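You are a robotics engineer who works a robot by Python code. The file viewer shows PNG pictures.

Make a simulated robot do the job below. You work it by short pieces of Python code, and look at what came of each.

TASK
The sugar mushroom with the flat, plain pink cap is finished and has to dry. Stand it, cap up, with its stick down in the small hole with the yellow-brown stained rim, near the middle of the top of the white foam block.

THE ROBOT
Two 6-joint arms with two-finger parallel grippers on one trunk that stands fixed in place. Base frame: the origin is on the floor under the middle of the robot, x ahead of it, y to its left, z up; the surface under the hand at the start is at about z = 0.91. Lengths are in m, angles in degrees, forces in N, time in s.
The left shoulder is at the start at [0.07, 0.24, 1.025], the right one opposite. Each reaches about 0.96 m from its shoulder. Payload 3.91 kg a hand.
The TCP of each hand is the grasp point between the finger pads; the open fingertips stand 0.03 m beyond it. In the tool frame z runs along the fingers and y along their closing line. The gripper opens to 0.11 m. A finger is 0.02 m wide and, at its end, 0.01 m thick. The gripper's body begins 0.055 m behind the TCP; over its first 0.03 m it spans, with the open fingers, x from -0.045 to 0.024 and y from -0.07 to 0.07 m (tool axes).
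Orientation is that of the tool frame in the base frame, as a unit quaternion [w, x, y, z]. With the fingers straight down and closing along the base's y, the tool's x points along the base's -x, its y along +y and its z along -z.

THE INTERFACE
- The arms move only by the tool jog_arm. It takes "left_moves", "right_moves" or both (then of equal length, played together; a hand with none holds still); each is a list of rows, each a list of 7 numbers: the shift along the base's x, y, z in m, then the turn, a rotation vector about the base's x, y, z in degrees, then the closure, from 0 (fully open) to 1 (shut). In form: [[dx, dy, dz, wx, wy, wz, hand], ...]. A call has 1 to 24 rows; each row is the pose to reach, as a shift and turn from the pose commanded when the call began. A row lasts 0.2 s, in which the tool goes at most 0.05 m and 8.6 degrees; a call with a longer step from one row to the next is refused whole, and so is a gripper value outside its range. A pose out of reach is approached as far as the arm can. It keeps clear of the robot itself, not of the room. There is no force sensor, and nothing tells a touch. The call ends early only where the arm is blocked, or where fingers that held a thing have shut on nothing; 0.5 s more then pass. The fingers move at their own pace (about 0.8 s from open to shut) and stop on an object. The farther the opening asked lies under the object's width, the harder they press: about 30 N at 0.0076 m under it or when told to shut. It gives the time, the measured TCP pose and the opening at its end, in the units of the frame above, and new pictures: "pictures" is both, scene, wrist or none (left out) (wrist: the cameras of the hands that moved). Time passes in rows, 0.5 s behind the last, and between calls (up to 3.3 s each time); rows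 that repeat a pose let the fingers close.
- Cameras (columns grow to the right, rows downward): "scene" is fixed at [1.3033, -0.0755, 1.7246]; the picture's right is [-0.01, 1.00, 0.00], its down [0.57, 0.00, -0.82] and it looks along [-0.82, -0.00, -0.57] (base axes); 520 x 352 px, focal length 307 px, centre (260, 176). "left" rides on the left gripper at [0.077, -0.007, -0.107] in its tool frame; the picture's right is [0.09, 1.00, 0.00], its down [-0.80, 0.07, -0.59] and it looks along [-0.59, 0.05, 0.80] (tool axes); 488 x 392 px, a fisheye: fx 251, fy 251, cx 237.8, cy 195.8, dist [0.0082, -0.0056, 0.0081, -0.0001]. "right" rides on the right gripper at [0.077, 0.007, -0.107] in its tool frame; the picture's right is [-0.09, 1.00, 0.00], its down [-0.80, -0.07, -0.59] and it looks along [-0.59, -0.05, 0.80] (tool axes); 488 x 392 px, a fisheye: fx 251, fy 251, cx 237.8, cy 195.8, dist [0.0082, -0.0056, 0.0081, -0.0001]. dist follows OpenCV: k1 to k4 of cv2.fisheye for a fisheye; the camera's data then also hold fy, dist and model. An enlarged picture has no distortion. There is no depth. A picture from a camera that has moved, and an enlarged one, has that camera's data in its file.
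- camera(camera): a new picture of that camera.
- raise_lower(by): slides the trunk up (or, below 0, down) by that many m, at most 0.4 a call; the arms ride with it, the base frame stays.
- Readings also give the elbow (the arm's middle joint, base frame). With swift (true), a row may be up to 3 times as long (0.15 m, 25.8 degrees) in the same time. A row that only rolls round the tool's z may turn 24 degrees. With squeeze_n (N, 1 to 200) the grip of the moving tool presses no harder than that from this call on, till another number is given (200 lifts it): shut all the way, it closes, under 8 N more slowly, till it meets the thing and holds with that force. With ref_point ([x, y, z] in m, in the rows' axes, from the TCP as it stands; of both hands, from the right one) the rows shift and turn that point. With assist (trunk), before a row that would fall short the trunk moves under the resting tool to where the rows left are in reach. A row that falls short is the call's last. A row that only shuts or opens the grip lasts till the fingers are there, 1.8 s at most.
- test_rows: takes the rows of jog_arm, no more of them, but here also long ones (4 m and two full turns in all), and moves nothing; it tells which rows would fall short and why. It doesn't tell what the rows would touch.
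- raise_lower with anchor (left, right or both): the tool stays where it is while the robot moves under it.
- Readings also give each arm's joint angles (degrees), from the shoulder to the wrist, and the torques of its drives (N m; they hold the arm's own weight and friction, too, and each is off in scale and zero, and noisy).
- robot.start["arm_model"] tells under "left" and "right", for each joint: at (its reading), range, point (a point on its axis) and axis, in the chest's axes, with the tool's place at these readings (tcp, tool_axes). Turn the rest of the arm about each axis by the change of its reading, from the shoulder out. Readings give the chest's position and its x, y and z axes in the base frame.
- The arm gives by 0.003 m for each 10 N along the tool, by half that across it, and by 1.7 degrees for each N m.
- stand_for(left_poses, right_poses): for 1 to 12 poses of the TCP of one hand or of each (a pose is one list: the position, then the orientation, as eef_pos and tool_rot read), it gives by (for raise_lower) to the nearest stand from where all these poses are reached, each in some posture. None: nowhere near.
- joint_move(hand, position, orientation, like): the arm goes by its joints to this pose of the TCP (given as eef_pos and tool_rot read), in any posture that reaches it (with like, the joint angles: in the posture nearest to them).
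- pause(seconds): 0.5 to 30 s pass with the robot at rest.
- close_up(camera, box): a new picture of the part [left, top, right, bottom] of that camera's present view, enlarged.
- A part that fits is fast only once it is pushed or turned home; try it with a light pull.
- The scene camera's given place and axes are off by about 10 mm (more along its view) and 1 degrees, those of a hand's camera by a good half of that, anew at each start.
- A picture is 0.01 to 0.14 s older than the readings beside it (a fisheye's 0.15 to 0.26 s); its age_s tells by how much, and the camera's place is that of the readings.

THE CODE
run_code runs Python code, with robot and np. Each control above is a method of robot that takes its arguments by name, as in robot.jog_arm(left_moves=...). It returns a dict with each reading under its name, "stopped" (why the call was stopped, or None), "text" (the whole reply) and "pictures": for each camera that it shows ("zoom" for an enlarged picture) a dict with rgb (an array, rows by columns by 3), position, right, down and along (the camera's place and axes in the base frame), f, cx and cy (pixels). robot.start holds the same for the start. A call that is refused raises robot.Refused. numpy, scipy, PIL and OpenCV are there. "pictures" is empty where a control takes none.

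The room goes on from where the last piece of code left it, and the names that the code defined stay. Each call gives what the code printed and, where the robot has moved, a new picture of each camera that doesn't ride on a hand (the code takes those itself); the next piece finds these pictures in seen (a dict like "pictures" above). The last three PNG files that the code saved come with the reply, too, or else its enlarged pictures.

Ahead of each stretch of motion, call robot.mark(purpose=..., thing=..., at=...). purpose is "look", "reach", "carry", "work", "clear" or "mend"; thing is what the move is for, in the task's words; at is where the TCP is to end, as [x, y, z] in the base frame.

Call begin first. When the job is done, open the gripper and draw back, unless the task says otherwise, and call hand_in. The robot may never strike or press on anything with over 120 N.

Request:
begin()

```text
The code runs in /workdir/runs/start0.
time_s: 0.0
left_eef_pos: [0.4387, 0.6193, 1.1487]
left_tool_rot: [0.0, 0.0, 1.0, 0.001]
left_finger_gap: 0.11
left_joint angles: [0.6, 129.4, 0.0, 80.3, 128.9, -96.7, -7.6]
left_joint torques: [10.55, 17.04, -1.67, -4.29, 0.28, 0.15, -0.12]
left_elbow: [0.0881, 0.5568, 1.2849]
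right_eef_pos: [0.2772, -0.4168, 1.1511]
right_tool_rot: [0.0, 0.0, 1.0, 0.0]
right_finger_gap: 0.1098
right_joint angles: [31.0, 133.1, 0.0, 121.0, -39.3, 98.0, -157.7]
right_joint torques: [0.79, 12.62, -0.02, -6.5, 0.07, 0.02, -0.05]
right_elbow: [-0.0571, -0.5389, 1.2756]
trunk travel left (down, up): [-0.52, 0.42]
chest position: [0.0011, 0.0013, 1.0246]
chest axes: [[1.0, 0.0002, -0.0012], [-0.0002, 1.0, -0.0004], [0.0012, 0.0004, 1.0]]
at 0 s; pictures: scene
```

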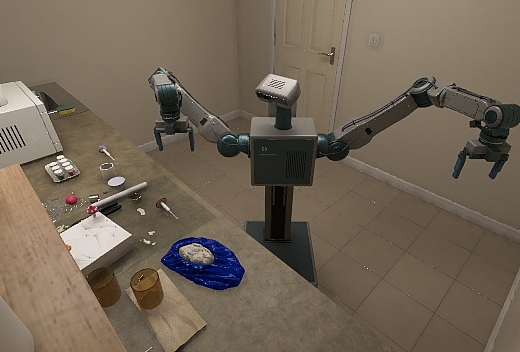

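```python
from PIL import Image
print(robot.start.keys())
print({k:v for k,v in robot.start['pictures']['scene'].items() if k!='rgb'})
print(robot.start['arm_model'])
r=robot.close_up(camera='scene',box=[30,140,190,290])
z=r['pictures']['zoom']; print(z['rgb'].shape,{k:v for k,v in z.items() if k!='rgb'})
r=robot.close_up(camera='scene',box=[50,190,140,280])
```

```text
dict_keys(['stopped', 'text', 'time_s', 'left_eef_pos', 'left_tool_rot', 'left_finger_gap', 'left_joint angles', 'left_joint torques', 'left_elbow', 'right_eef_pos', 'right_tool_rot', 'right_finger_gap', 'right_joint angles', 'right_joint torques', 'right_elbow', 'trunk travel left (down, up)', 'chest position', 'chest axes', 'pictures', 'arm_model'])
{'position': array([ 1.3033, -0.0755,  1.7246]), 'right': array([-0.0052,  1.    ,  0.    ]), 'down': array([ 0.567 ,  0.0029, -0.8237]), 'along': array([-0.8237, -0.0043, -0.567 ]), 'f': 306.6, 'cx': 260.0, 'cy': 176.0, 'age_s': 0.018}
{'left': {'at': [0.62, 129.38, 0.0, 80.34, 128.87, -96.69, -7.55], 'range': [[-66.0, 170.0], [-23.0, 147.0], [0.0, 0.0], [2.0, 144.0], [-164.0, 164.0], [-115.0, 115.0], [-172.0, 172.0]], 'point': [[0.0687, 0.1654, 0.0008], [0.0687, 0.2396, 0.0009], [0.0678, 0.3347, 0.0789], [0.0856, 0.5564, 0.2614], [0.1955, 0.5866, 0.2875], [0.4365, 0.6183, 0.3165], [0.4366, 0.6184, 0.2615]], 'axis': [[0.0, -1.0, -0.0004], [0.9999, 0.0, 0.0121], [0.0, 0.0, 0.0], [0.0093, 0.6348, -0.7726], [-0.9845, -0.1297, -0.1185], [0.1307, -0.9914, -0.0007], [-0.0018, -0.001, 1.0]], 'slides': [False, False, False, False, False, False, False], 'tcp': [0.4368, 0.6185, 0.1265], 'tool_axes': [[-1.0, 0.0008, -0.0018], [0.0008, 1.0, 0.001], [0.0018, 0.001, -1.0]]}, 'right': {'at': [30.98, 133.11, 0.0, 121.02, -39.28, 97.95, -157.7], 'range': [[-66.0, 170.0], [-23.0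, 147.0], [0.0, 0.0], [2.0, 144.0], [-164.0, 164.0], [-115.0, 115.0], [-172.0, 172.0]], 'point': [[0.0687, -0.1662, 0.0007], [0.0687, -0.2404, 0.0007], [0.0254, -0.3302, 0.0727], [-0.0587, -0.5398, 0.2509], [0.0496, -0.509, 0.2825], [0.2738, -0.4169, 0.3169], [0.274, -0.4169, 0.2619]], 'axis': [[0.0, -1.0, -0.0004], [-0.8567, 0.0002, -0.5158], [0.0, 0.0, 0.0], [-0.3765, 0.6832, 0.6257], [0.9159, 0.3761, 0.1405], [-0.3797, 0.9251, -0.0014], [0.0026, -0.0005, -1.0]], 'slides': [False, False, False, False, False, False, False], 'tcp': [0.2743, -0.417, 0.1269], 'tool_axes': [[-1.0, -0.0003, -0.0026], [-0.0003, 1.0, -0.0005], [0.0026, -0.0005, -1.0]]}}
(352, 520, 3) {'position': array([ 1.3033, -0.0755,  1.7246]), 'right': array([-0.0052,  1.    ,  0.    ]), 'down': array([ 0.567 ,  0.0029, -0.8237]), 'along': array([-0.8237, -0.0043, -0.567 ]), 'f': 719.5, 'cx': 610.1, 'cy': 84.5, 'age_s': 0.018}
at 0 s; pictures: 002_zoom.png, 003_zoom.png
```

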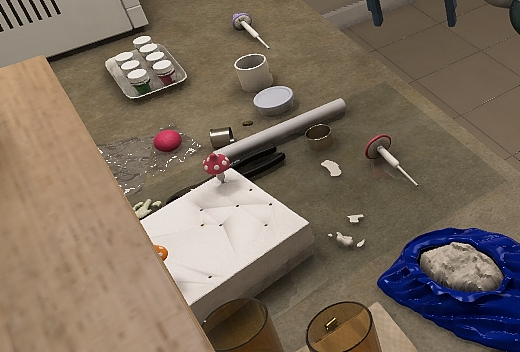

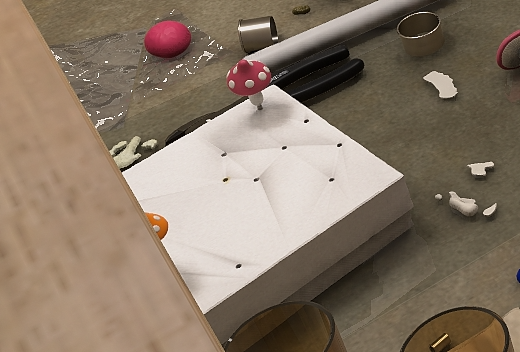

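```python
r1=robot.close_up(camera='scene',box=[145,192,190,224]); z1=r1['pictures']['zoom']
r2=robot.close_up(camera='scene',box=[75,218,120,250]); z2=r2['pictures']['zoom']
r3=robot.close_up(camera='scene',box=[88,138,128,168]); z3=r3['pictures']['zoom']
for z in (z1,z2,z3): print(z['rgb'].shape,{k:v for k,v in z.items() if k!='rgb'})
```

```text
(352, 520, 3) {'position': array([ 1.3033, -0.0755,  1.7246]), 'right': array([-0.0052,  1.    ,  0.    ]), 'down': array([ 0.567 ,  0.0029, -0.8237]), 'along': array([-0.8237, -0.0043, -0.567 ]), 'f': 3372.8, 'cx': 1277.5, 'cy': -176.0, 'age_s': 0.018}
(352, 520, 3) {'position': array([ 1.3033, -0.0755,  1.7246]), 'right': array([-0.0052,  1.    ,  0.    ]), 'down': array([ 0.567 ,  0.0029, -0.8237]), 'along': array([-0.8237, -0.0043, -0.567 ]), 'f': 3372.8, 'cx': 2047.5, 'cy': -462.0, 'age_s': 0.018}
(352, 520, 3) {'position': array([ 1.3033, -0.0755,  1.7246]), 'right': array([-0.0052,  1.    ,  0.    ]), 'down': array([ 0.567 ,  0.0029, -0.8237]), 'along': array([-0.8237, -0.0043, -0.567 ]), 'f': 3597.7, 'cx': 2043.5, 'cy': 445.9, 'age_s': 0.018}
at 0 s; pictures: 004_zoom.png, 005_zoom.png, 006_zoom.png
```

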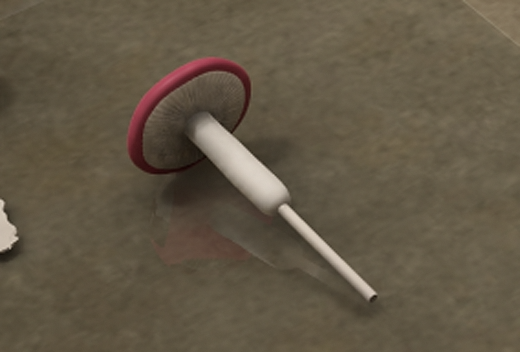

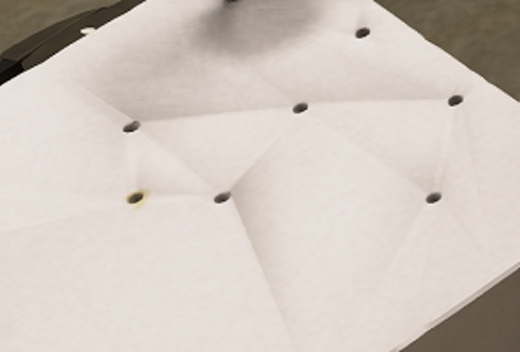

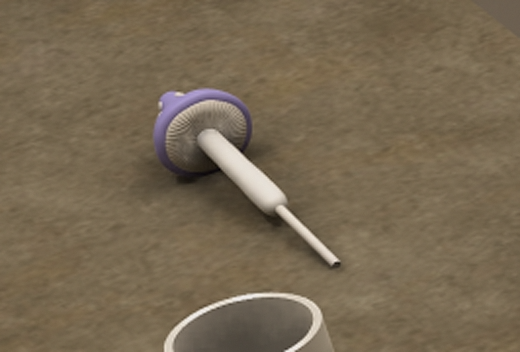

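```python
a=robot.camera(camera='right'); b=robot.camera(camera='left')
pr=a['pictures']['right'];print({k:v for k,v in pr.items() if k!='rgb'})
Image.fromarray(pr['rgb']).save('r.png');Image.fromarray(b['pictures']['left']['rgb']).save('l.png')
Image.fromarray(robot.start['pictures']['scene']['rgb']).resize((1560,1056),Image.LANCZOS).save('s.png')
```

```text
{'position': array([ 0.1984, -0.4094,  1.256 ]), 'right': array([ 0.0884,  0.9961, -0.    ]), 'down': array([ 0.8006, -0.071 ,  0.595 ]), 'along': array([ 0.5927, -0.0527, -0.8037]), 'f': 251.0, 'cx': 237.8, 'cy': 195.8, 'fy': 251.0, 'dist': array([ 0.0082, -0.0056,  0.0081, -0.0001]), 'model': 'fisheye', 'age_s': 0.196}
at 0 s; pictures: r.png, l.png, s.png
```

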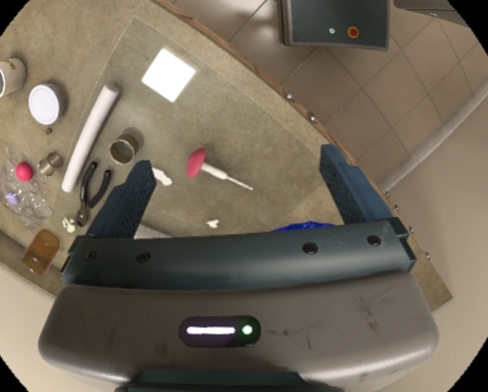

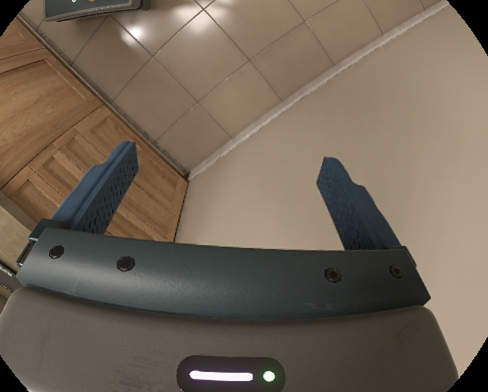

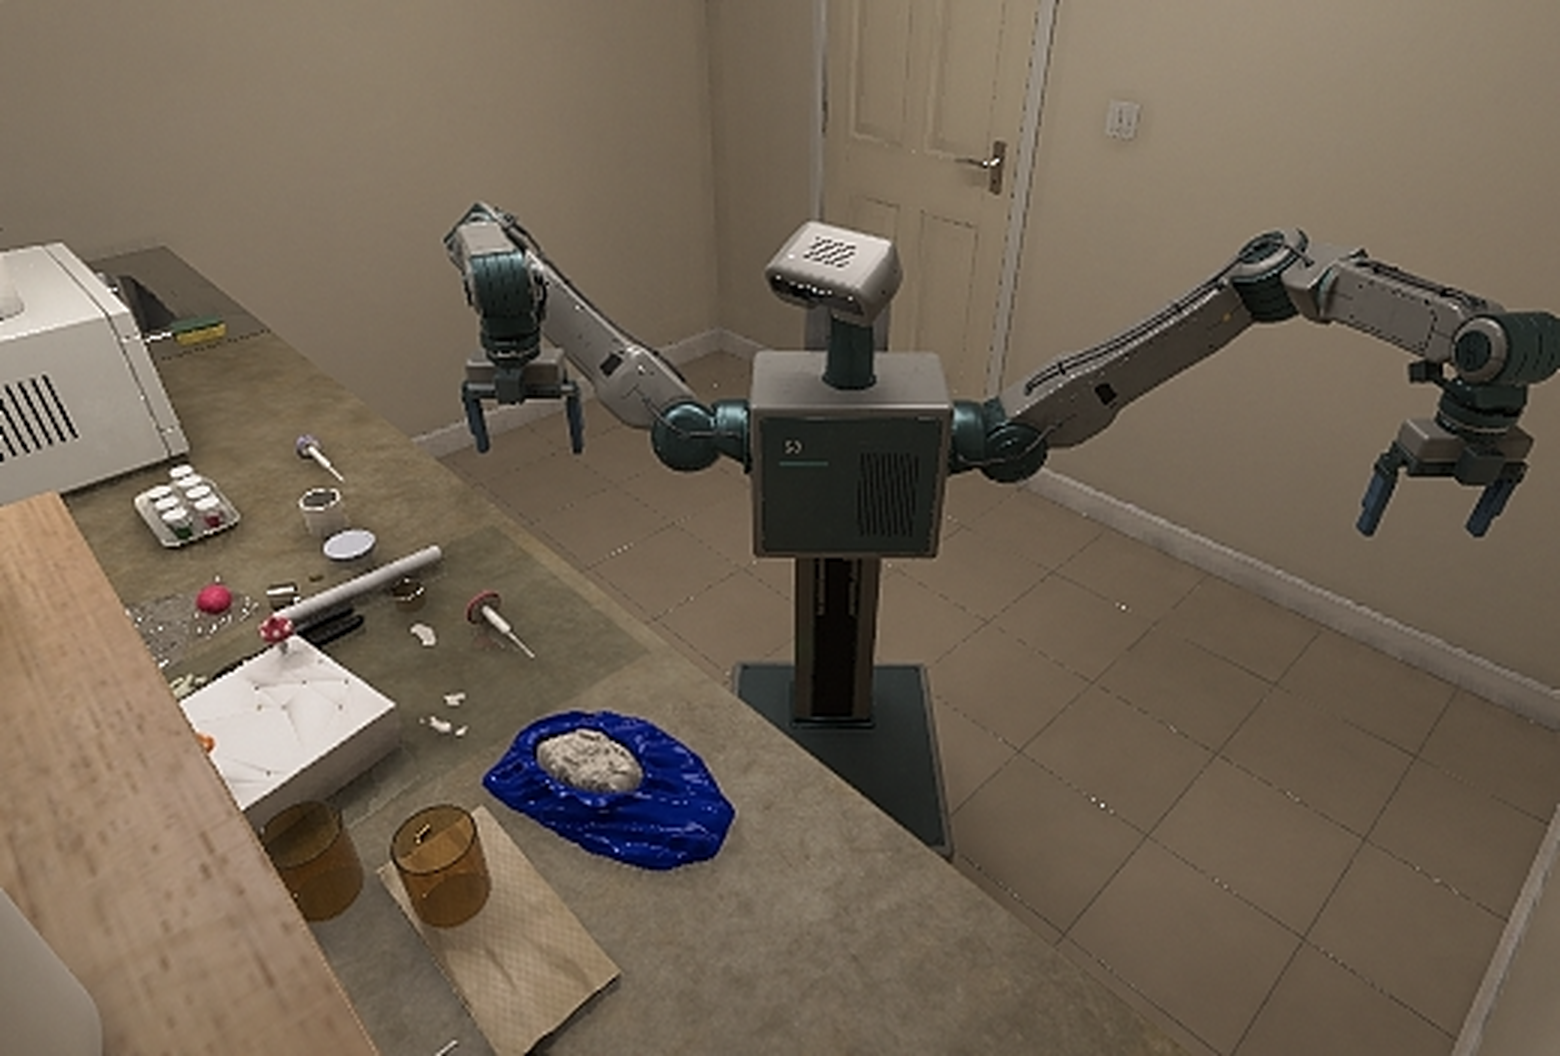

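```python
r4=robot.close_up(camera='right',box=[175,135,265,205]); z4=r4['pictures']['zoom']
r5=robot.close_up(camera='right',box=[0,60,200,280]); z5=r5['pictures']['zoom']
for z in (z4,z5): print(z['rgb'].shape,{k:v for k,v in z.items() if k!='rgb'})
```

```text
(488, 488, 3) {'position': array([ 0.1984, -0.4094,  1.256 ]), 'right': array([ 0.0884,  0.9961, -0.    ]), 'down': array([ 0.8006, -0.071 ,  0.595 ]), 'along': array([ 0.5927, -0.0527, -0.8037]), 'f': 1313.0, 'cx': 342.3, 'cy': 384.6, 'age_s': 0.196}
(488, 488, 3) {'position': array([ 0.1984, -0.4094,  1.256 ]), 'right': array([ 0.0884,  0.9961, -0.    ]), 'down': array([ 0.8006, -0.071 ,  0.595 ]), 'along': array([ 0.5927, -0.0527, -0.8037]), 'f': 335.2, 'cx': 538.8, 'cy': 311.5, 'age_s': 0.196}
at 0 s; pictures: 009_zoom.png, 010_zoom.png
```

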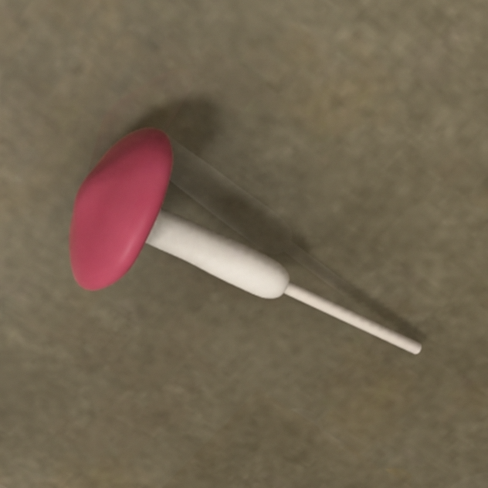

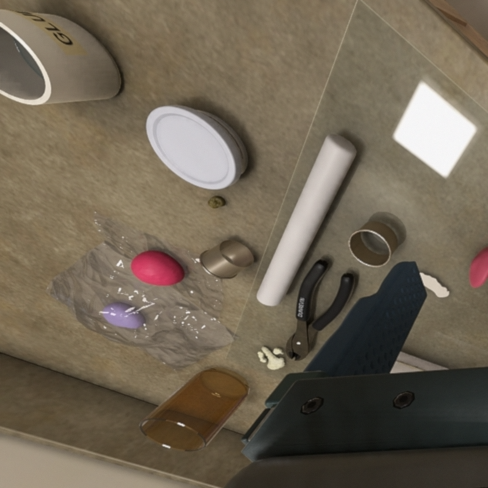

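```python
import cv2
from scipy.spatial.transform import Rotation as Rot
np.set_printoptions(precision=4,suppress=True)
def ray(z,u,v):
    if z.get('model')=='fisheye':
        K=np.array([[z['f'],0,z['cx']],[0,z['fy'],z['cy']],[0,0,1.]])
        x,y=cv2.fisheye.undistortPoints(np.array([[[u,v]]],float),K,np.array(z['dist'],float))[0,0]
    else: x,y=(u-z['cx'])/z['f'],(v-z['cy'])/z['f']
    d=np.array(z['along'])+x*np.array(z['right'])+y*np.array(z['down'])
    return np.array(z['position']),d/np.linalg.norm(d)
def tri(*rays):
    A=np.zeros((3,3));b=np.zeros(3)
    for p,d in rays:
        M=np.eye(3)-np.outer(d,d);A+=M;b+=M@p
    X=np.linalg.solve(A,b)
    return X,[round(float(np.linalg.norm(np.cross(X-p,d))),4) for p,d in rays]
def onz(r,h):
    p,d=r;return p+d*(h-p[2])/d[2]
def proj(z,X):
    v=np.array(X)-z['position'];x,y,w=v@z['right'],v@z['down'],v@z['along']
    if z.get('model')=='fisheye':
        rr=np.hypot(x,y);th=np.arctan2(rr,w);k=z['dist']
        td=th*(1+k[0]*th**2+k[1]*th**4+k[2]*th**6+k[3]*th**8)
        return np.array([z['cx']+z['f']*td*x/rr,z['cy']+z['fy']*td*y/rr])
    return np.array([z['cx']+z['f']*x/w,z['cy']+z['f']*y/w])
print('tip',tri(ray(z1,373,298),ray(z4,419,349)))
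print('stem end',tri(ray(z1,282,207),ray(z4,287,288)))
print('cap c',tri(ray(z1,190,116),ray(z4,124,209)))
for h in (0.90,0.91,0.92): print(h,onz(ray(z1,373,298),h),onz(ray(z4,419,349),h))
for h in (0.93,0.95,0.97): print('hole',h,onz(ray(z2,135.5,198),h))
S=robot.start['pictures']['scene']
for n,(u,v) in dict(cornerTop=(395/3,705/3),cornerBot=(400/3,745/3),far=(298/3,635/3),near=(243/3,812/3),glass1=(320/3,895/3),glass2=(450/3,900/3),glass1top=(302/3,830/3),glass2top=(435/3,838/3),red=(283/3,653/3),orange=(205/3,745/3)).items():
    print(n,[onz(ray(S,u,v),h) for h in (0.91,0.96,1.0)])
```

```text
tip (array([ 0.4311, -0.4009,  0.9224]), [0.0056, 0.0056])
stem end (array([ 0.3974, -0.4383,  0.9352]), [0.005, 0.005])
cap c (array([ 0.3615, -0.4778,  0.9476]), [0.0045, 0.0045])
0.9 [ 0.4064 -0.4041  0.9   ] [ 0.4486 -0.4062  0.9   ]
0.91 [ 0.4173 -0.4001  0.91  ] [ 0.4416 -0.4063  0.91  ]
0.92 [ 0.4282 -0.3961  0.92  ] [ 0.4345 -0.4064  0.92  ]
hole 0.93 [ 0.5288 -0.6982  0.93  ]
hole 0.95 [ 0.5483 -0.6825  0.95  ]
hole 0.97 [ 0.5678 -0.6668  0.97  ]
cornerTop [array([ 0.5034, -0.5497,  0.91  ]), array([ 0.5525, -0.5206,  0.96  ]), array([ 0.5918, -0.4973,  1.    ])]
cornerBot [array([ 0.5674, -0.5214,  0.91  ]), array([ 0.6126, -0.494 ,  0.96  ]), array([ 0.6487, -0.4721,  1.    ])]
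far [array([ 0.3754, -0.7244,  0.91  ]), array([ 0.4323, -0.6846,  0.96  ]), array([ 0.4779, -0.6527,  1.    ])]
near [array([ 0.663 , -0.6579,  0.91  ]), array([ 0.7023, -0.6222,  0.96  ]), array([ 0.7337, -0.5936,  1.    ])]
glass1 [array([ 0.7623, -0.5332,  0.91  ]), array([ 0.7955, -0.5051,  0.96  ]), array([ 0.822 , -0.4826,  1.    ])]
glass2 [array([ 0.7671, -0.403 ,  0.91  ]), array([ 0.8   , -0.3829,  0.96  ]), array([ 0.8263, -0.3668,  1.    ])]
glass1top [array([ 0.6858, -0.5843,  0.91  ]), array([ 0.7237, -0.553 ,  0.96  ]), array([ 0.754, -0.528,  1.   ])]
glass2top [array([ 0.6951, -0.4405,  0.91  ]), array([ 0.7324, -0.4181,  0.96  ]), array([ 0.7623, -0.4001,  1.    ])]
red [array([ 0.4108, -0.7285,  0.91  ]), array([ 0.4656, -0.6884,  0.96  ]), array([ 0.5094, -0.6563,  1.    ])]
orange [array([ 0.5686, -0.7482,  0.91  ]), array([ 0.6137, -0.707 ,  0.96  ]), array([ 0.6497, -0.6739,  1.    ])]
at 0 s; pictures: none, as the robot has not moved
```

```python
zR=robot.close_up(camera='scene',box=[130,95,220,157])['pictures']['zoom']
zL=robot.close_up(camera='scene',box=[425,112,520,184])['pictures']['zoom']
for n,z in (('zR',zR),('zL',zL)):
    Image.fromarray(z['rgb']).resize((1040,704),Image.BICUBIC).save(n+'.png')
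for z,p in ((zR,robot.start['right_eef_pos']),(zL,robot.start['left_eef_pos'])):
    for s in (-1,1): print(2*proj(z,np.array(p)+[0,s*0.06,-0.03]))
print('edge',onz(ray(S,137,145),0.91),onz(ray(S,390,352),0.91))
for h in (1.3,1.4,1.5): print('shelf',onz(ray(S,20,165),h),onz(ray(S,127,352),h))
```

```text
[325.8533 668.4113]
[676.8514 669.3215]
[317.9647 656.2432]
[660.6813 657.2494]
edge [-0.1769 -0.7588  0.91  ] [0.9113 0.2546 0.91  ]
shelf [ 0.6397 -0.6974  1.3   ] [ 1.1008 -0.2537  1.3   ]
shelf [ 0.796  -0.5509  1.4   ] [ 1.1485 -0.2117  1.4   ]
shelf [ 0.9523 -0.4045  1.5   ] [ 1.1962 -0.1698  1.5   ]
at 0 s; pictures: zR.png, zL.png
```

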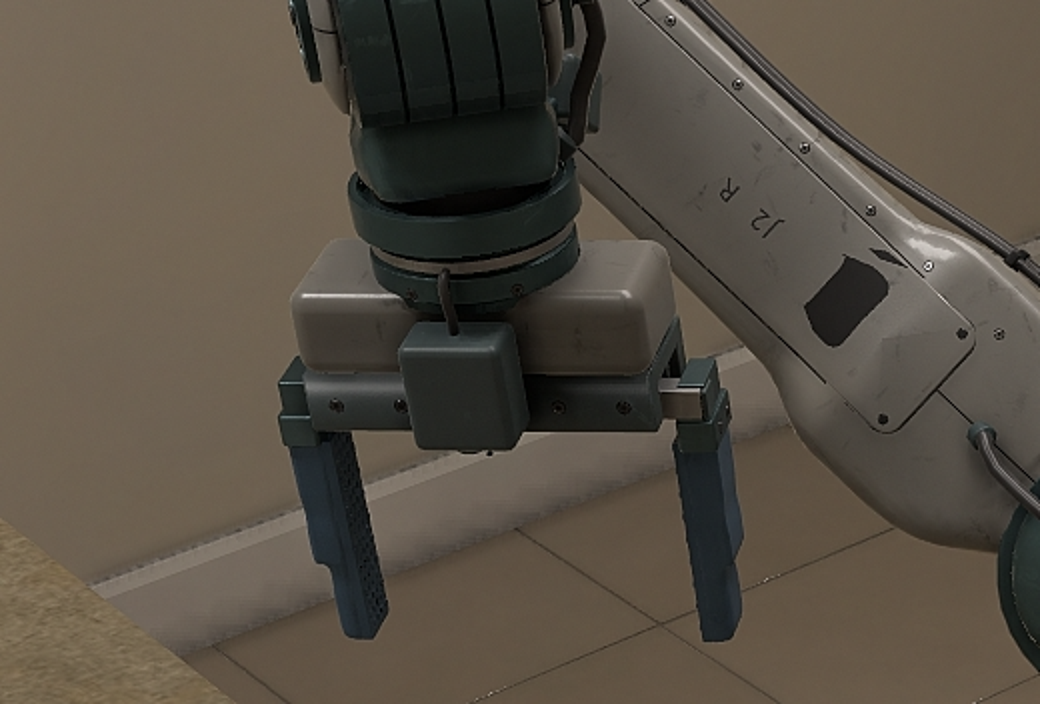

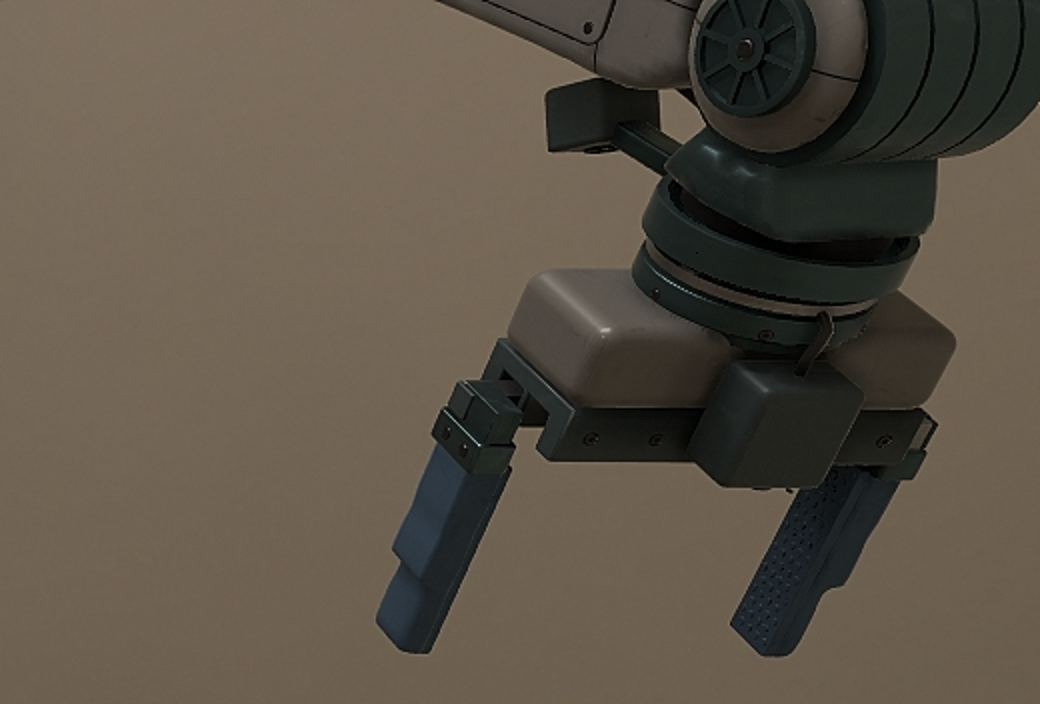

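```python
def zoom(cam,box,name=None,k=2):
    z=robot.close_up(camera=cam,box=[int(round(b)) for b in box])['pictures']['zoom']
    if name:
        h,w=z['rgb'].shape[:2]
        Image.fromarray(z['rgb']).resize((w*k,h*k),Image.BICUBIC).save(name+'.png')
    return z
za=zoom('scene',[88,168,184,252],'za')
zb=zoom('right',[100,110,260,240],'zb')
zc=zoom('right',[10,80,125,195],'zc')
print(r4['text']); print(r4.keys())
```

```text
5.23 times; it has an f, cx and cy of its own
dict_keys(['stopped', 'text', '5.23 times; it has an f, cx and cy of its own', 'pictures'])
at 0 s; pictures: za.png, zb.png, zc.png
```

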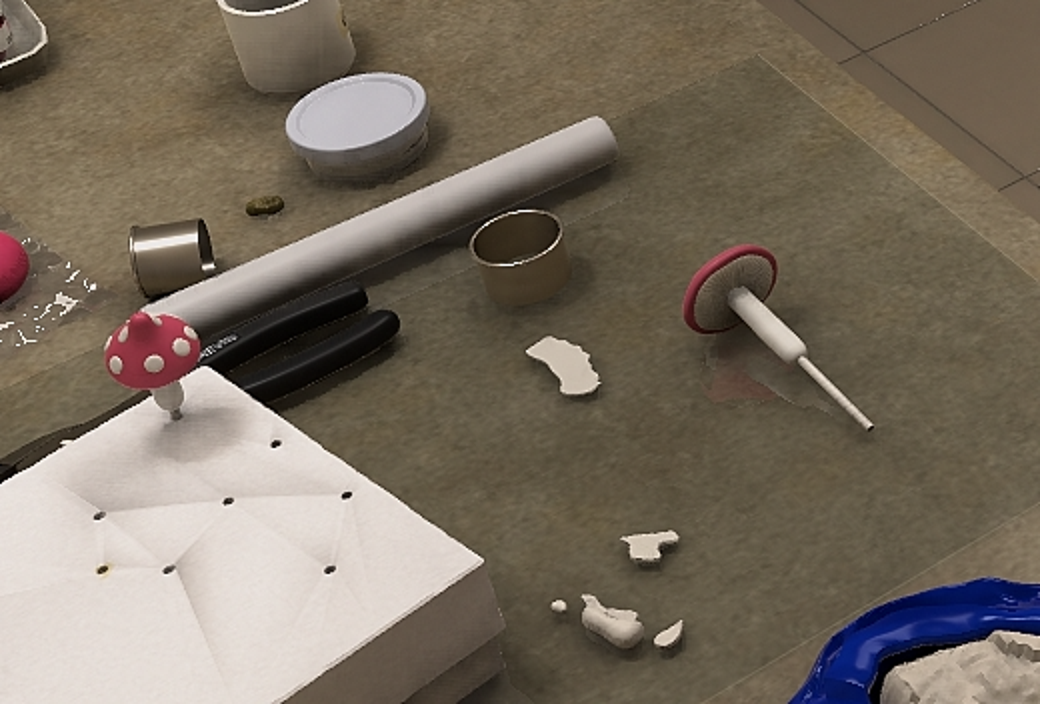

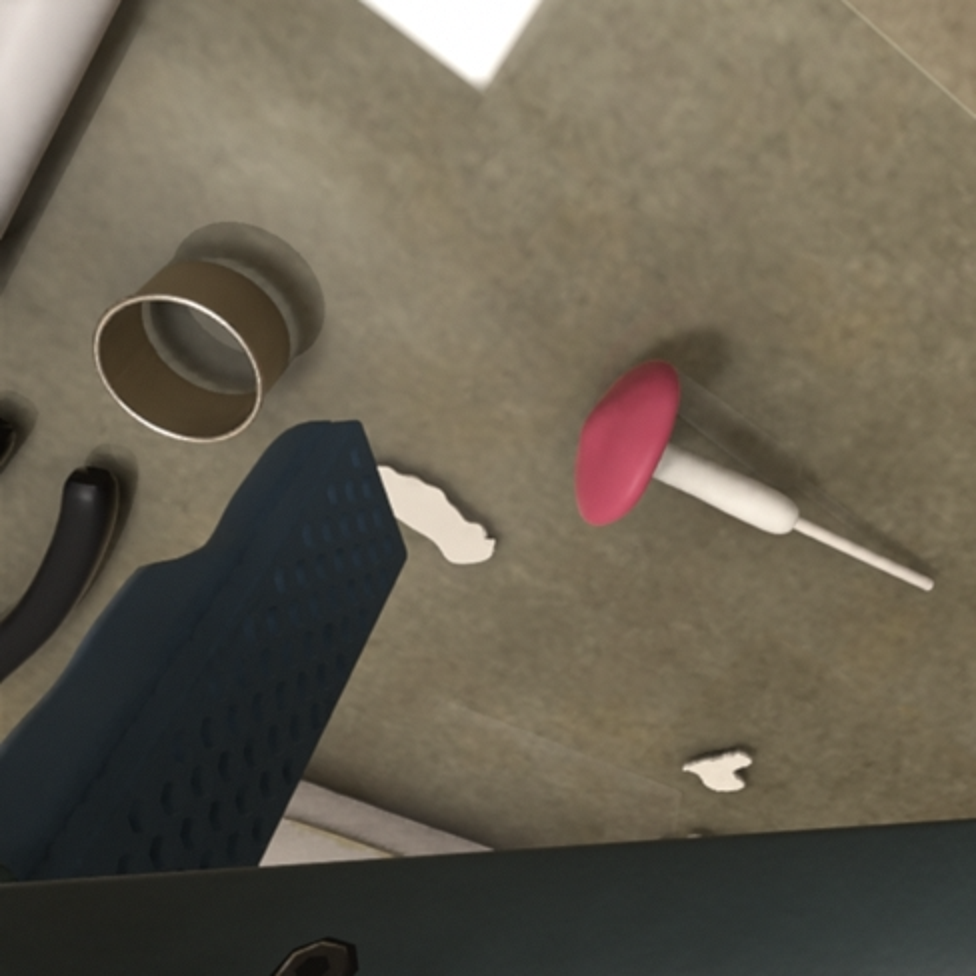

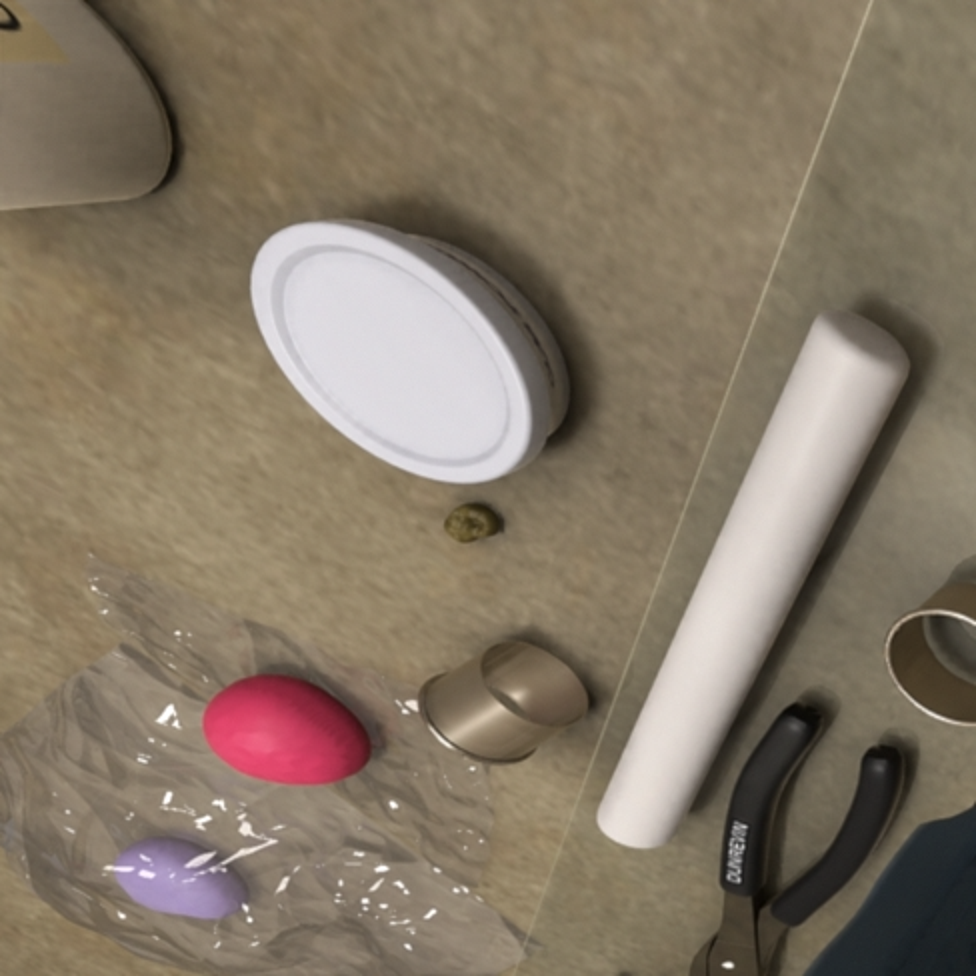

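```python
zd=zoom('right',[295,130,375,210],'zd')
ze=zoom('right',[100,140,180,220],'ze')
zf=zoom('right',[105,0,175,60],'zf')
def tool_of(z):
    # tool pose implied by the picture's (nominal) camera data
    Rc=np.array([z['right'],z['down'],z['along']]).T
    R=Rot.from_matrix(Rc@Rct.T).as_matrix()
    return z['position']-R@pct,R
def q2R(q): return Rot.from_quat([q[1],q[2],q[3],q[0]]).as_matrix()
R0=q2R(robot.start['right_tool_rot']);p0=np.array(robot.start['right_eef_pos'])
Rct=R0.T@np.array([pr['right'],pr['down'],pr['along']]).T
print(Rct.T, R0.T@(pr['position']-p0), robot.start['right_tool_rot'])
pct=np.array([0.077,0.007,-0.107])
pt,Rt=tool_of(zd)
for z,s in ((zd,1),(ze,-1)):
    for x in (0.01,-0.01): print(s,x,2*proj(z,pt+Rt@np.array([x,s*0.055,0.03])))
```

```text
[[-0.0884  0.9961  0.    ]
 [-0.8006 -0.071  -0.595 ]
 [-0.5927 -0.0527  0.8037]] [ 0.0788  0.0074 -0.1049] [0.0, 0.0, 1.0, 0.0]
1 0.01 [331.0395 252.21  ]
1 -0.01 [290.9652 542.645 ]
-1 0.01 [647.5052 282.251 ]
-1 -0.01 [740.6112 554.766 ]
at 0 s; pictures: zd.png, ze.png, zf.png
```

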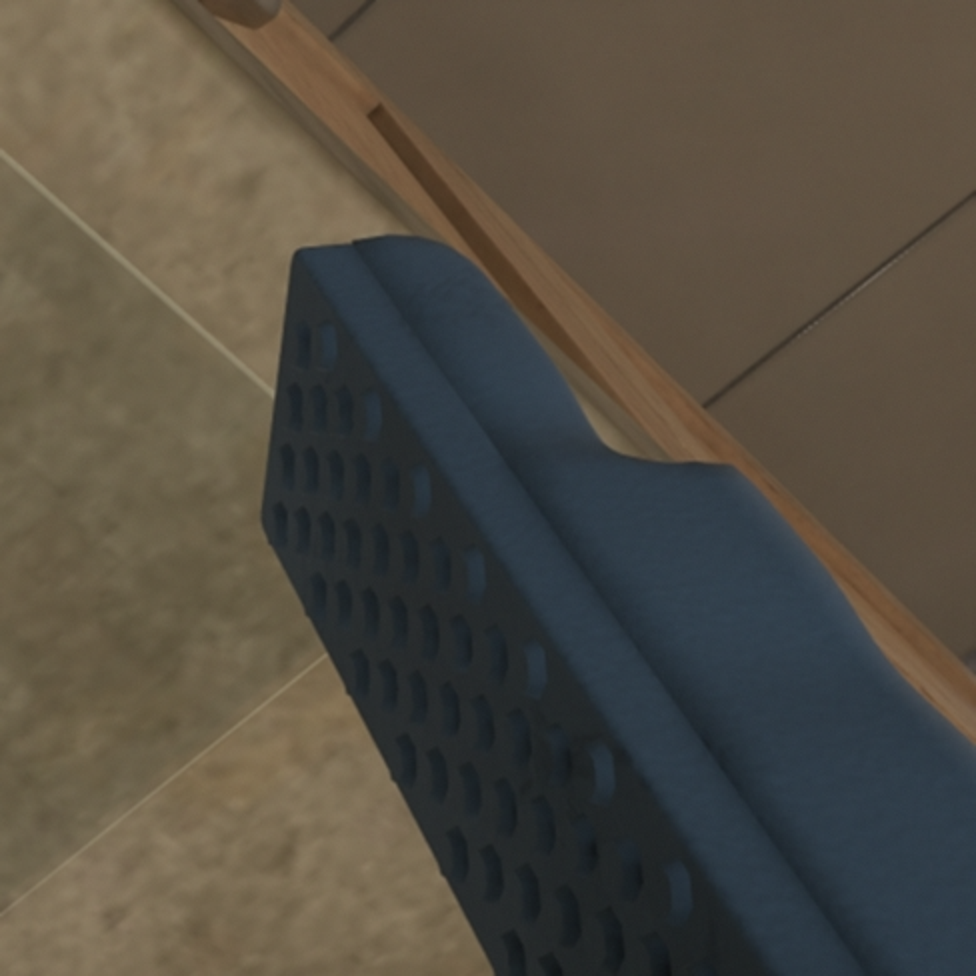

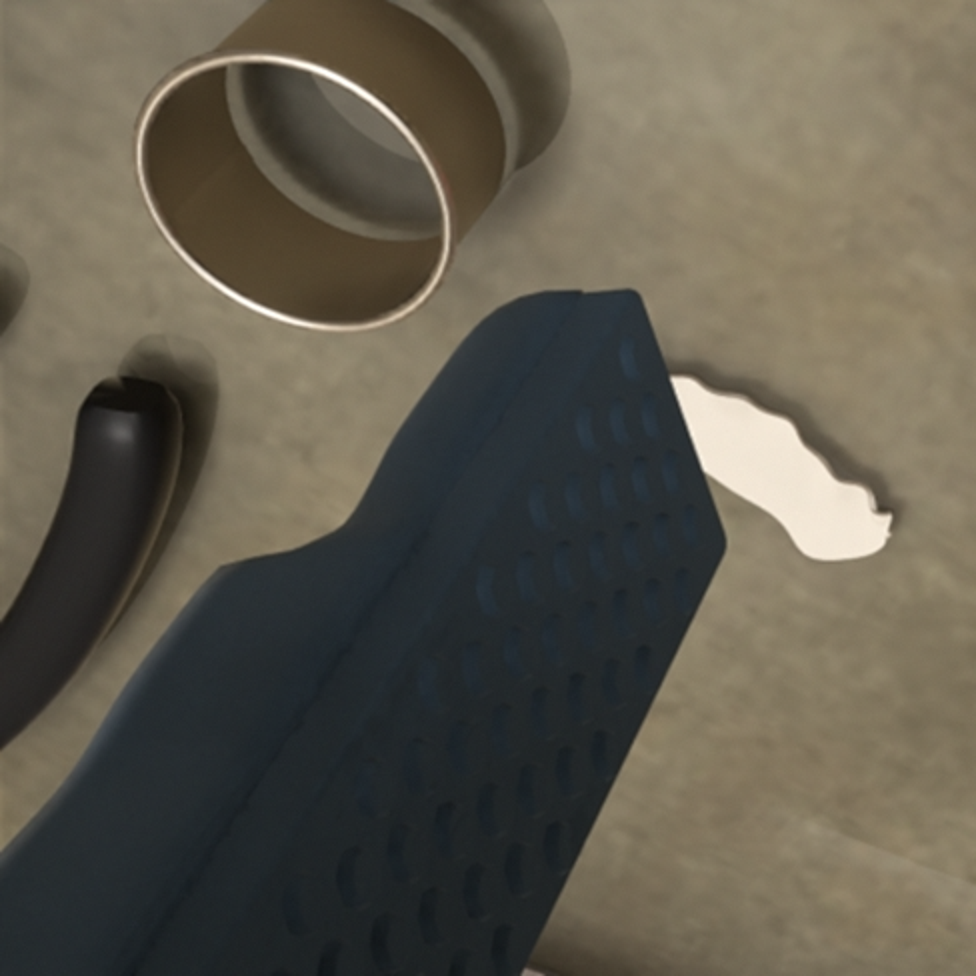

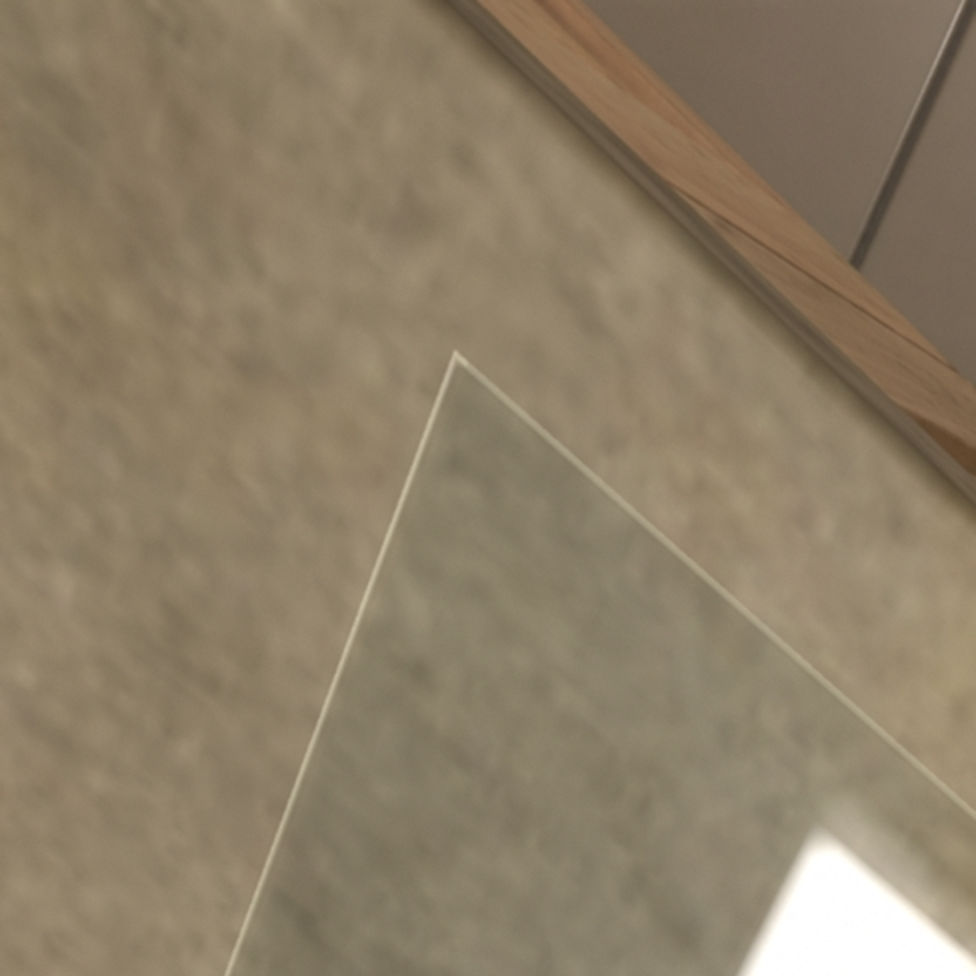

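```python
from scipy.optimize import least_squares
rv=lambda v: Rot.from_rotvec(v).as_matrix()
ST={0:((tool_of(zd)[0]+p0)/2,tool_of(zd)[1])}   # hand stations
OBS=[]  # (cam, station, name, unit ray in cam frame, sigma m)
def ob(cam,st,z,name,u,v,k=1,s=0.0007):
    _,d=ray(z,u/k,v/k);Rc=np.array([z['right'],z['down'],z['along']]).T
    dc=np.linalg.solve(Rc,d);OBS.append((cam,st,name,dc/np.linalg.norm(dc),s))
pL=np.array(robot.start['left_eef_pos'])
PRI={'T:f++':([0.01,0.055,0.03],0.0005),'T:f-+':([-0.01,0.055,0.03],0.0005),'T:f+-':([0.01,-0.055,0.03],0.0005),'T:f--':([-0.01,-0.055,0.03],0.0005),
 'L1':(pL+[0.01,-0.055,-0.03],0.002),'L2':(pL+[0.01,0.055,-0.03],0.002),'L3':(pL+[-0.01,0.055,-0.03],0.002)}
ob('r',0,zd,'T:f++',294,249,2,.0003);ob('r',0,zd,'T:f-+',261,524,2,.0003);ob('r',0,ze,'T:f+-',637,288,2,.0003);ob('r',0,ze,'T:f--',728,545,2,.0003)
ob('s',0,zR,'T:f--',374,639,2,.001);ob('s',0,zR,'T:f+-',389,610,2,.001);ob('s',0,zR,'T:f-+',702,641,2,.001)
ob('s',0,zL,'L1',430,654,2,.001);ob('s',0,zL,'L2',760,656,2,.001);ob('s',0,zL,'L3',729,626,2,.001)
ob('s',0,z1,'tip',373.5,298);ob('r',0,z4,'tip',420,349.5)
ob('s',0,z1,'send',282,207,1,.001);ob('r',0,z4,'send',287,288,1,.001)
ob('s',0,z1,'capc',190,116,1,.0015);ob('r',0,z4,'capc',123,209,1,.0015)
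ob('s',0,za,'matc',759,55,2,.001);ob('r',0,zf,'matc',456,354,2)
ob('s',0,za,'ring',517,237,2,.001);ob('r',0,ze,'ring',296,192,2,.001)
ob('s',0,za,'olive',265,205,2,.0015);ob('r',0,zc,'olive',472,523,2,.0015)
ob('s',0,za,'lid',357,111,2,.0015);ob('r',0,zc,'lid',395,355,2,.0015)
ob('s',0,za,'scrap1',621,540,2,.001);ob('r',0,zb,'scrap1',684,768,2,.001)
Rs0=np.array([S['right'],S['down'],S['along']]).T;Rs0=Rot.from_matrix(Rs0).as_matrix()
Rct=Rot.from_matrix(Rct).as_matrix()
SOL={}
def BA(extra=None,verbose=True):
    names=sorted({o[2] for o in OBS}|set(PRI));sts=sorted(ST)
    def unpack(x):
        ps,Rs=S['position']+x[0:3],rv(x[3:6])@Rs0
        pc,Rc=pct+x[6:9],rv(x[9:12])@Rct
        st={s:(ST[s][0]+x[12+6*i:15+6*i],rv(x[15+6*i:18+6*i])@ST[s][1]) for i,s in enumerate(sts)}
        o=12+6*len(sts)
        return ps,Rs,pc,Rc,st,{n:x[o+3*i:o+3*i+3] for i,n in enumerate(names)}
    def rays(U,o):
        ps,Rs,pc,Rc,st,P=U;cam,s,n,dc,sg=o;p,R=st[s]
        c,M=(ps,Rs) if cam=='s' else (p+R@pc,R@Rc)
        if n.startswith('T:'): c,M=R.T@(c-p),R.T@M
        return c,M
    x0=np.zeros(12+6*len(sts)+3*len(names));U=unpack(x0);o0=12+6*len(sts)
    for i,n in enumerate(names):
        if n in PRI: X=PRI[n][0]
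        else: X=tri(*[(rays(U,o)[0],rays(U,o)[1]@o[3]) for o in OBS if o[2]==n])[0]
        x0[o0+3*i:o0+3*i+3]=X
    def res(x):
        U=unpack(x);r=[]
        for o in OBS:
            c,M=rays(U,o);v=M.T@(U[5][o[2]]-c);r+=list(np.cross(v,o[3])/o[4])
        r+=list(x[0:3]/0.01)+list(x[3:6]/np.radians(0.8))+list(x[6:9]/0.004)+list(x[9:12]/np.radians(0.5))
        for i in range(len(sts)): r+=list(x[12+6*i:15+6*i]/0.0008)+list(x[15+6*i:18+6*i]/np.radians(0.15))
        for n,(m,s) in PRI.items(): r+=list((U[5][n]-m)/s)
        if extra: r+=list(extra(U))
        return np.array(r)
    sol=least_squares(res,x0,x_scale=0.01,loss='soft_l1',f_scale=2);U=unpack(sol.x)
    C=np.sqrt(np.diag(np.linalg.inv(sol.jac.T@sol.jac)))
    SOL.update(ps=U[0],Rs=U[1],pc=U[2],Rc=U[3],st=U[4],P=U[5])
    if verbose:
        x=sol.x;print('cost',sol.cost,'scene',x[:3],np.degrees(x[3:6]),'hand',x[6:9],np.degrees(x[9:12]))
        for i,s in enumerate(sts): print('st',s,x[12+6*i:15+6*i],np.degrees(x[15+6*i:18+6*i]))
        rr=res(x)
        for i,n in enumerate(names): print(n,U[5][n],'+-',C[o0+3*i:o0+3*i+3],[round(1000*np.linalg.norm(rr[3*j:3*j+3])*o[4],1) for j,o in enumerate(OBS) if o[2]==n])
def cal(z,cam,st=None):
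    z=dict(z)
    if cam=='s': c,M=SOL['ps'],SOL['Rs']
    else:
        p,R=SOL['st'][st] if st is not None else tool_of(z)
        c,M=p+R@SOL['pc'],R@SOL['Rc']
    z.update(position=c,right=M[:,0],down=M[:,1],along=M[:,2]);return z
BA()
```

```text
cost 4.563057347849789 scene [-0.0101 -0.0007 -0.0121] [-0.1128 -0.3869  0.8661] hand [ 0.0008  0.0023 -0.002 ] [ 0.0919 -0.111   0.4082]
st 0 [ 0. -0.  0.] [-0.011  -0.0035 -0.0266]
L1 [0.4484 0.5638 1.1187] +- [0.0017 0.0016 0.0015] [np.float64(0.1)]
L2 [0.4484 0.6743 1.1191] +- [0.0017 0.0016 0.0015] [np.float64(0.1)]
L3 [0.4294 0.675  1.1186] +- [0.0017 0.0016 0.0015] [np.float64(0.2)]
T:f++ [0.0098 0.055  0.0299] +- [0.0004 0.0004 0.0005] [np.float64(0.1)]
T:f+- [ 0.0097 -0.0551  0.0299] +- [0.0004 0.0004 0.0004] [np.float64(0.1), np.float64(0.6)]
T:f-+ [-0.0097  0.0552  0.0301] +- [0.0004 0.0004 0.0004] [np.float64(0.1), np.float64(0.5)]
T:f-- [-0.0098 -0.0551  0.0301] +- [0.0004 0.0004 0.0004] [np.float64(0.1), np.float64(0.2)]
capc [ 0.371  -0.4859  0.9362] +- [0.0021 0.0018 0.0024] [np.float64(0.1), np.float64(0.1)]
lid [ 0.2301 -0.7205  0.9344] +- [0.0027 0.0034 0.0029] [np.float64(0.5), np.float64(0.5)]
matc [ 0.1463 -0.5395  0.9143] +- [0.0026 0.0022 0.0034] [np.float64(0.7), np.float64(0.3)]
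olive [ 0.2822 -0.7519  0.9131] +- [0.0027 0.0034 0.0029] [np.float64(0.5), np.float64(0.5)]
ring [ 0.3368 -0.5986  0.9386] +- [0.002  0.002  0.0021] [np.float64(0.1), np.float64(0.1)]
scrap1 [ 0.5122 -0.4972  0.9141] +- [0.0022 0.0018 0.0025] [np.float64(0.1), np.float64(0.1)]
send [ 0.4076 -0.4448  0.9259] +- [0.0019 0.0015 0.0021] [np.float64(0.2), np.float64(0.2)]
tip [ 0.4416 -0.4062  0.915 ] +- [0.0019 0.0014 0.002 ] [np.float64(0.0), np.float64(0.0)]
at 0 s; pictures: none, as the robot has not moved
```

```python
P=SOL['P'];a=P['tip']-P['capc'];print(np.linalg.norm(a),np.linalg.norm(P['tip']-P['send']));a/=np.linalg.norm(a);print(a,np.degrees(np.arctan2(a[1],a[0])),np.degrees(np.arcsin(a[2])))
zac=cal(za,'s');Sc=cal(S,'s')
cb=onz(ray(zac,504/2,626/2),0.913);print('corner bottom',cb)
ct=tri(ray(zac,485/2,560/2),(cb,np.array([0,0,1.])));print('corner top',ct)
H=ct[0][2]
print('hole',onz(ray(cal(z2,'s'),135.5,198),H))
rb=onz(ray(zac,177/2,417/2),H);print('red base',rb,'top',tri(ray(zac,140/2,313/2),(rb,np.array([0,0,1.]))),'rim',tri(ray(zac,153/2,356/2),(rb,np.array([0,0,1.]))))
print('far corner',onz(ray(zac,207/2,366/2),H))
print('orange cap',onz(ray(Sc,200/3,745/3),H+0.03))
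print('glass',onz(ray(Sc,322/3,890/3),0.91),onz(ray(Sc,450/3,898/3),0.91))
gb=onz(ray(Sc,450/3,898/3),0.912);print('glass top',tri(ray(Sc,435/3,838/3),(gb,np.array([0,0,1.]))))
print('blue',[onz(ray(Sc,u/3,v/3),0.925) for u,v in ((485,780),(530,718),(600,712),(690,745),(590,760))])
AM=robot.start['arm_model']['right'];chest=np.array(robot.start['chest position'])
J=[0,1,3,4,5,6];lo=np.array([AM['range'][j][0] for j in J]);hi=np.array([AM['range'][j][1] for j in J])
def fk(q,dz=0,pts=False):
    R=np.eye(3);t=np.zeros(3);PP=[]
    for qi,j in zip(q,J):
        ax=np.array(AM['axis'][j]);pt=np.array(AM['point'][j]);PP.append(R@pt+t+chest+[0,0,dz])
        Rj=rv(ax*np.radians(qi-AM['at'][j]));t=t+R@(pt-Rj@pt);R=R@Rj
    p=R@np.array(AM['tcp'])+t+chest+[0,0,dz];M=R@np.array(AM['tool_axes']).T
    return (p,M,PP) if pts else (p,M)
def ik(p,R,q0,dz=0):
    def f(q):
        pp,M=fk(q,dz);return np.r_[pp-p,0.2*Rot.from_matrix(M@R.T).as_rotvec()]
    s=least_squares(f,q0);return s.x,np.linalg.norm(s.fun)
q0=np.array([AM['at'][j] for j in J])
def Rgrasp(az,phi):
    h=np.array([np.cos(np.radians(az)),np.sin(np.radians(az)),0]);k=np.array([0,0,1.]);f=np.radians(phi)
    z=np.sin(f)*h-np.cos(f)*k;x=np.cos(f)*h+np.sin(f)*k
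    return np.array([x,np.cross(z,x),z]).T
for phi in (15,20,25):
    Rg=Rgrasp(48.5,phi);g=P['send']-0.016*a
    qg,e=ik(g-0.02*Rg[:,2],Rg,q0+[0,0,0,0,0,130]);print(phi,'grasp',qg.round(0),e.round(4))
    for az in (-42,-55,-70,-85):
        Ri=Rgrasp(az+180,-(79-phi))
        qi,e=ik(np.array([0.575,-0.675,H+0.025])-0.02*Ri[:,2],Ri,qg);print('  ins',az,qi.round(0),e.round(4),fk(qi,0,True)[2][2])
print(lo,hi)
```

```text
0.10850285590044362 0.05249648602720808
[ 0.6504  0.7342 -0.1949] 48.46298587917852 -11.241063186278234
corner bottom [ 0.561  -0.5305  0.913 ]
corner top (array([ 0.5607, -0.53  ,  0.9509]), [0.0006, 0.0006])
hole [ 0.5686 -0.6826  0.9509]
red base [ 0.4784 -0.6941  0.9509] top (array([ 0.4777, -0.6932,  1.0088]), [0.0011, 0.0011]) rim (array([ 0.4782, -0.6939,  0.9857]), [0.0003, 0.0003])
far corner [ 0.4453 -0.6961  0.9509]
orange cap [ 0.6504 -0.6942  0.9809]
glass [ 0.7688 -0.5355  0.91  ] [ 0.775  -0.4078  0.91  ]
glass top (array([ 0.775 , -0.4049,  1.0011]), [0.0024, 0.0024])
blue [array([ 0.6442, -0.4082,  0.925 ]), array([ 0.5539, -0.3816,  0.925 ]), array([ 0.543 , -0.3024,  0.925 ]), array([ 0.5911, -0.1927,  0.925 ]), array([ 0.6146, -0.3005,  0.925 ])]
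15 grasp [ 20.  90. 121. -75.  97. -15.] 0.024
  ins -42 [   3.   95.  109. -145.   65. -105.] 0.0 [ 0.0881 -0.6478  1.0586]
  ins -55 [ -16.  118.  108. -139.   64.  -75.] 0.0 [ 0.1435 -0.5998  1.2068]
  ins -70 [ -27.  132.  103. -126.   69.  -61.] 0.0 [ 0.2104 -0.5428  1.2629]
  ins -85 [ -34.  141.   95. -111.   74.  -55.] 0.0 [ 0.2661 -0.4953  1.2789]
20 grasp [ 20.  90. 120. -74.  95. -16.] 0.0365
  ins -42 [  -1.  102.  107. -136.   61. -103.] 0.0 [ 0.0919 -0.6399  1.1111]
  ins -55 [ -15.  120.  106. -131.   62.  -79.] 0.0 [ 0.1426 -0.5959  1.2147]
  ins -70 [ -25.  132.  101. -120.   66.  -65.] 0.0 [ 0.2042 -0.5434  1.2658]
  ins -85 [ -33.  141.   94. -106.   71.  -59.] 0.0 [ 0.2576 -0.4989  1.2816]
25 grasp [ 19.  90. 119. -72.  93. -18.] 0.049
  ins -42 [  -4.  107.  105. -127.   58. -104.] 0.0 [ 0.0978 -0.6309  1.1443]
  ins -55 [ -15.  121.  103. -123.   60.  -84.] 0.0 [ 0.1433 -0.5913  1.2229]
  ins -70 [ -24.  132.   99. -113.   64.  -71.] 0.0 [ 0.1994 -0.5437  1.268 ]
  ins -85 [ -31.  140.   92. -101.   69.  -64.] 0.0 [ 0.25   -0.5026  1.2833]
[ -66.  -23.    2. -164. -115. -172.] [170. 147. 144. 164. 115. 172.]
at 0 s; pictures: none, as the robot has not moved
```

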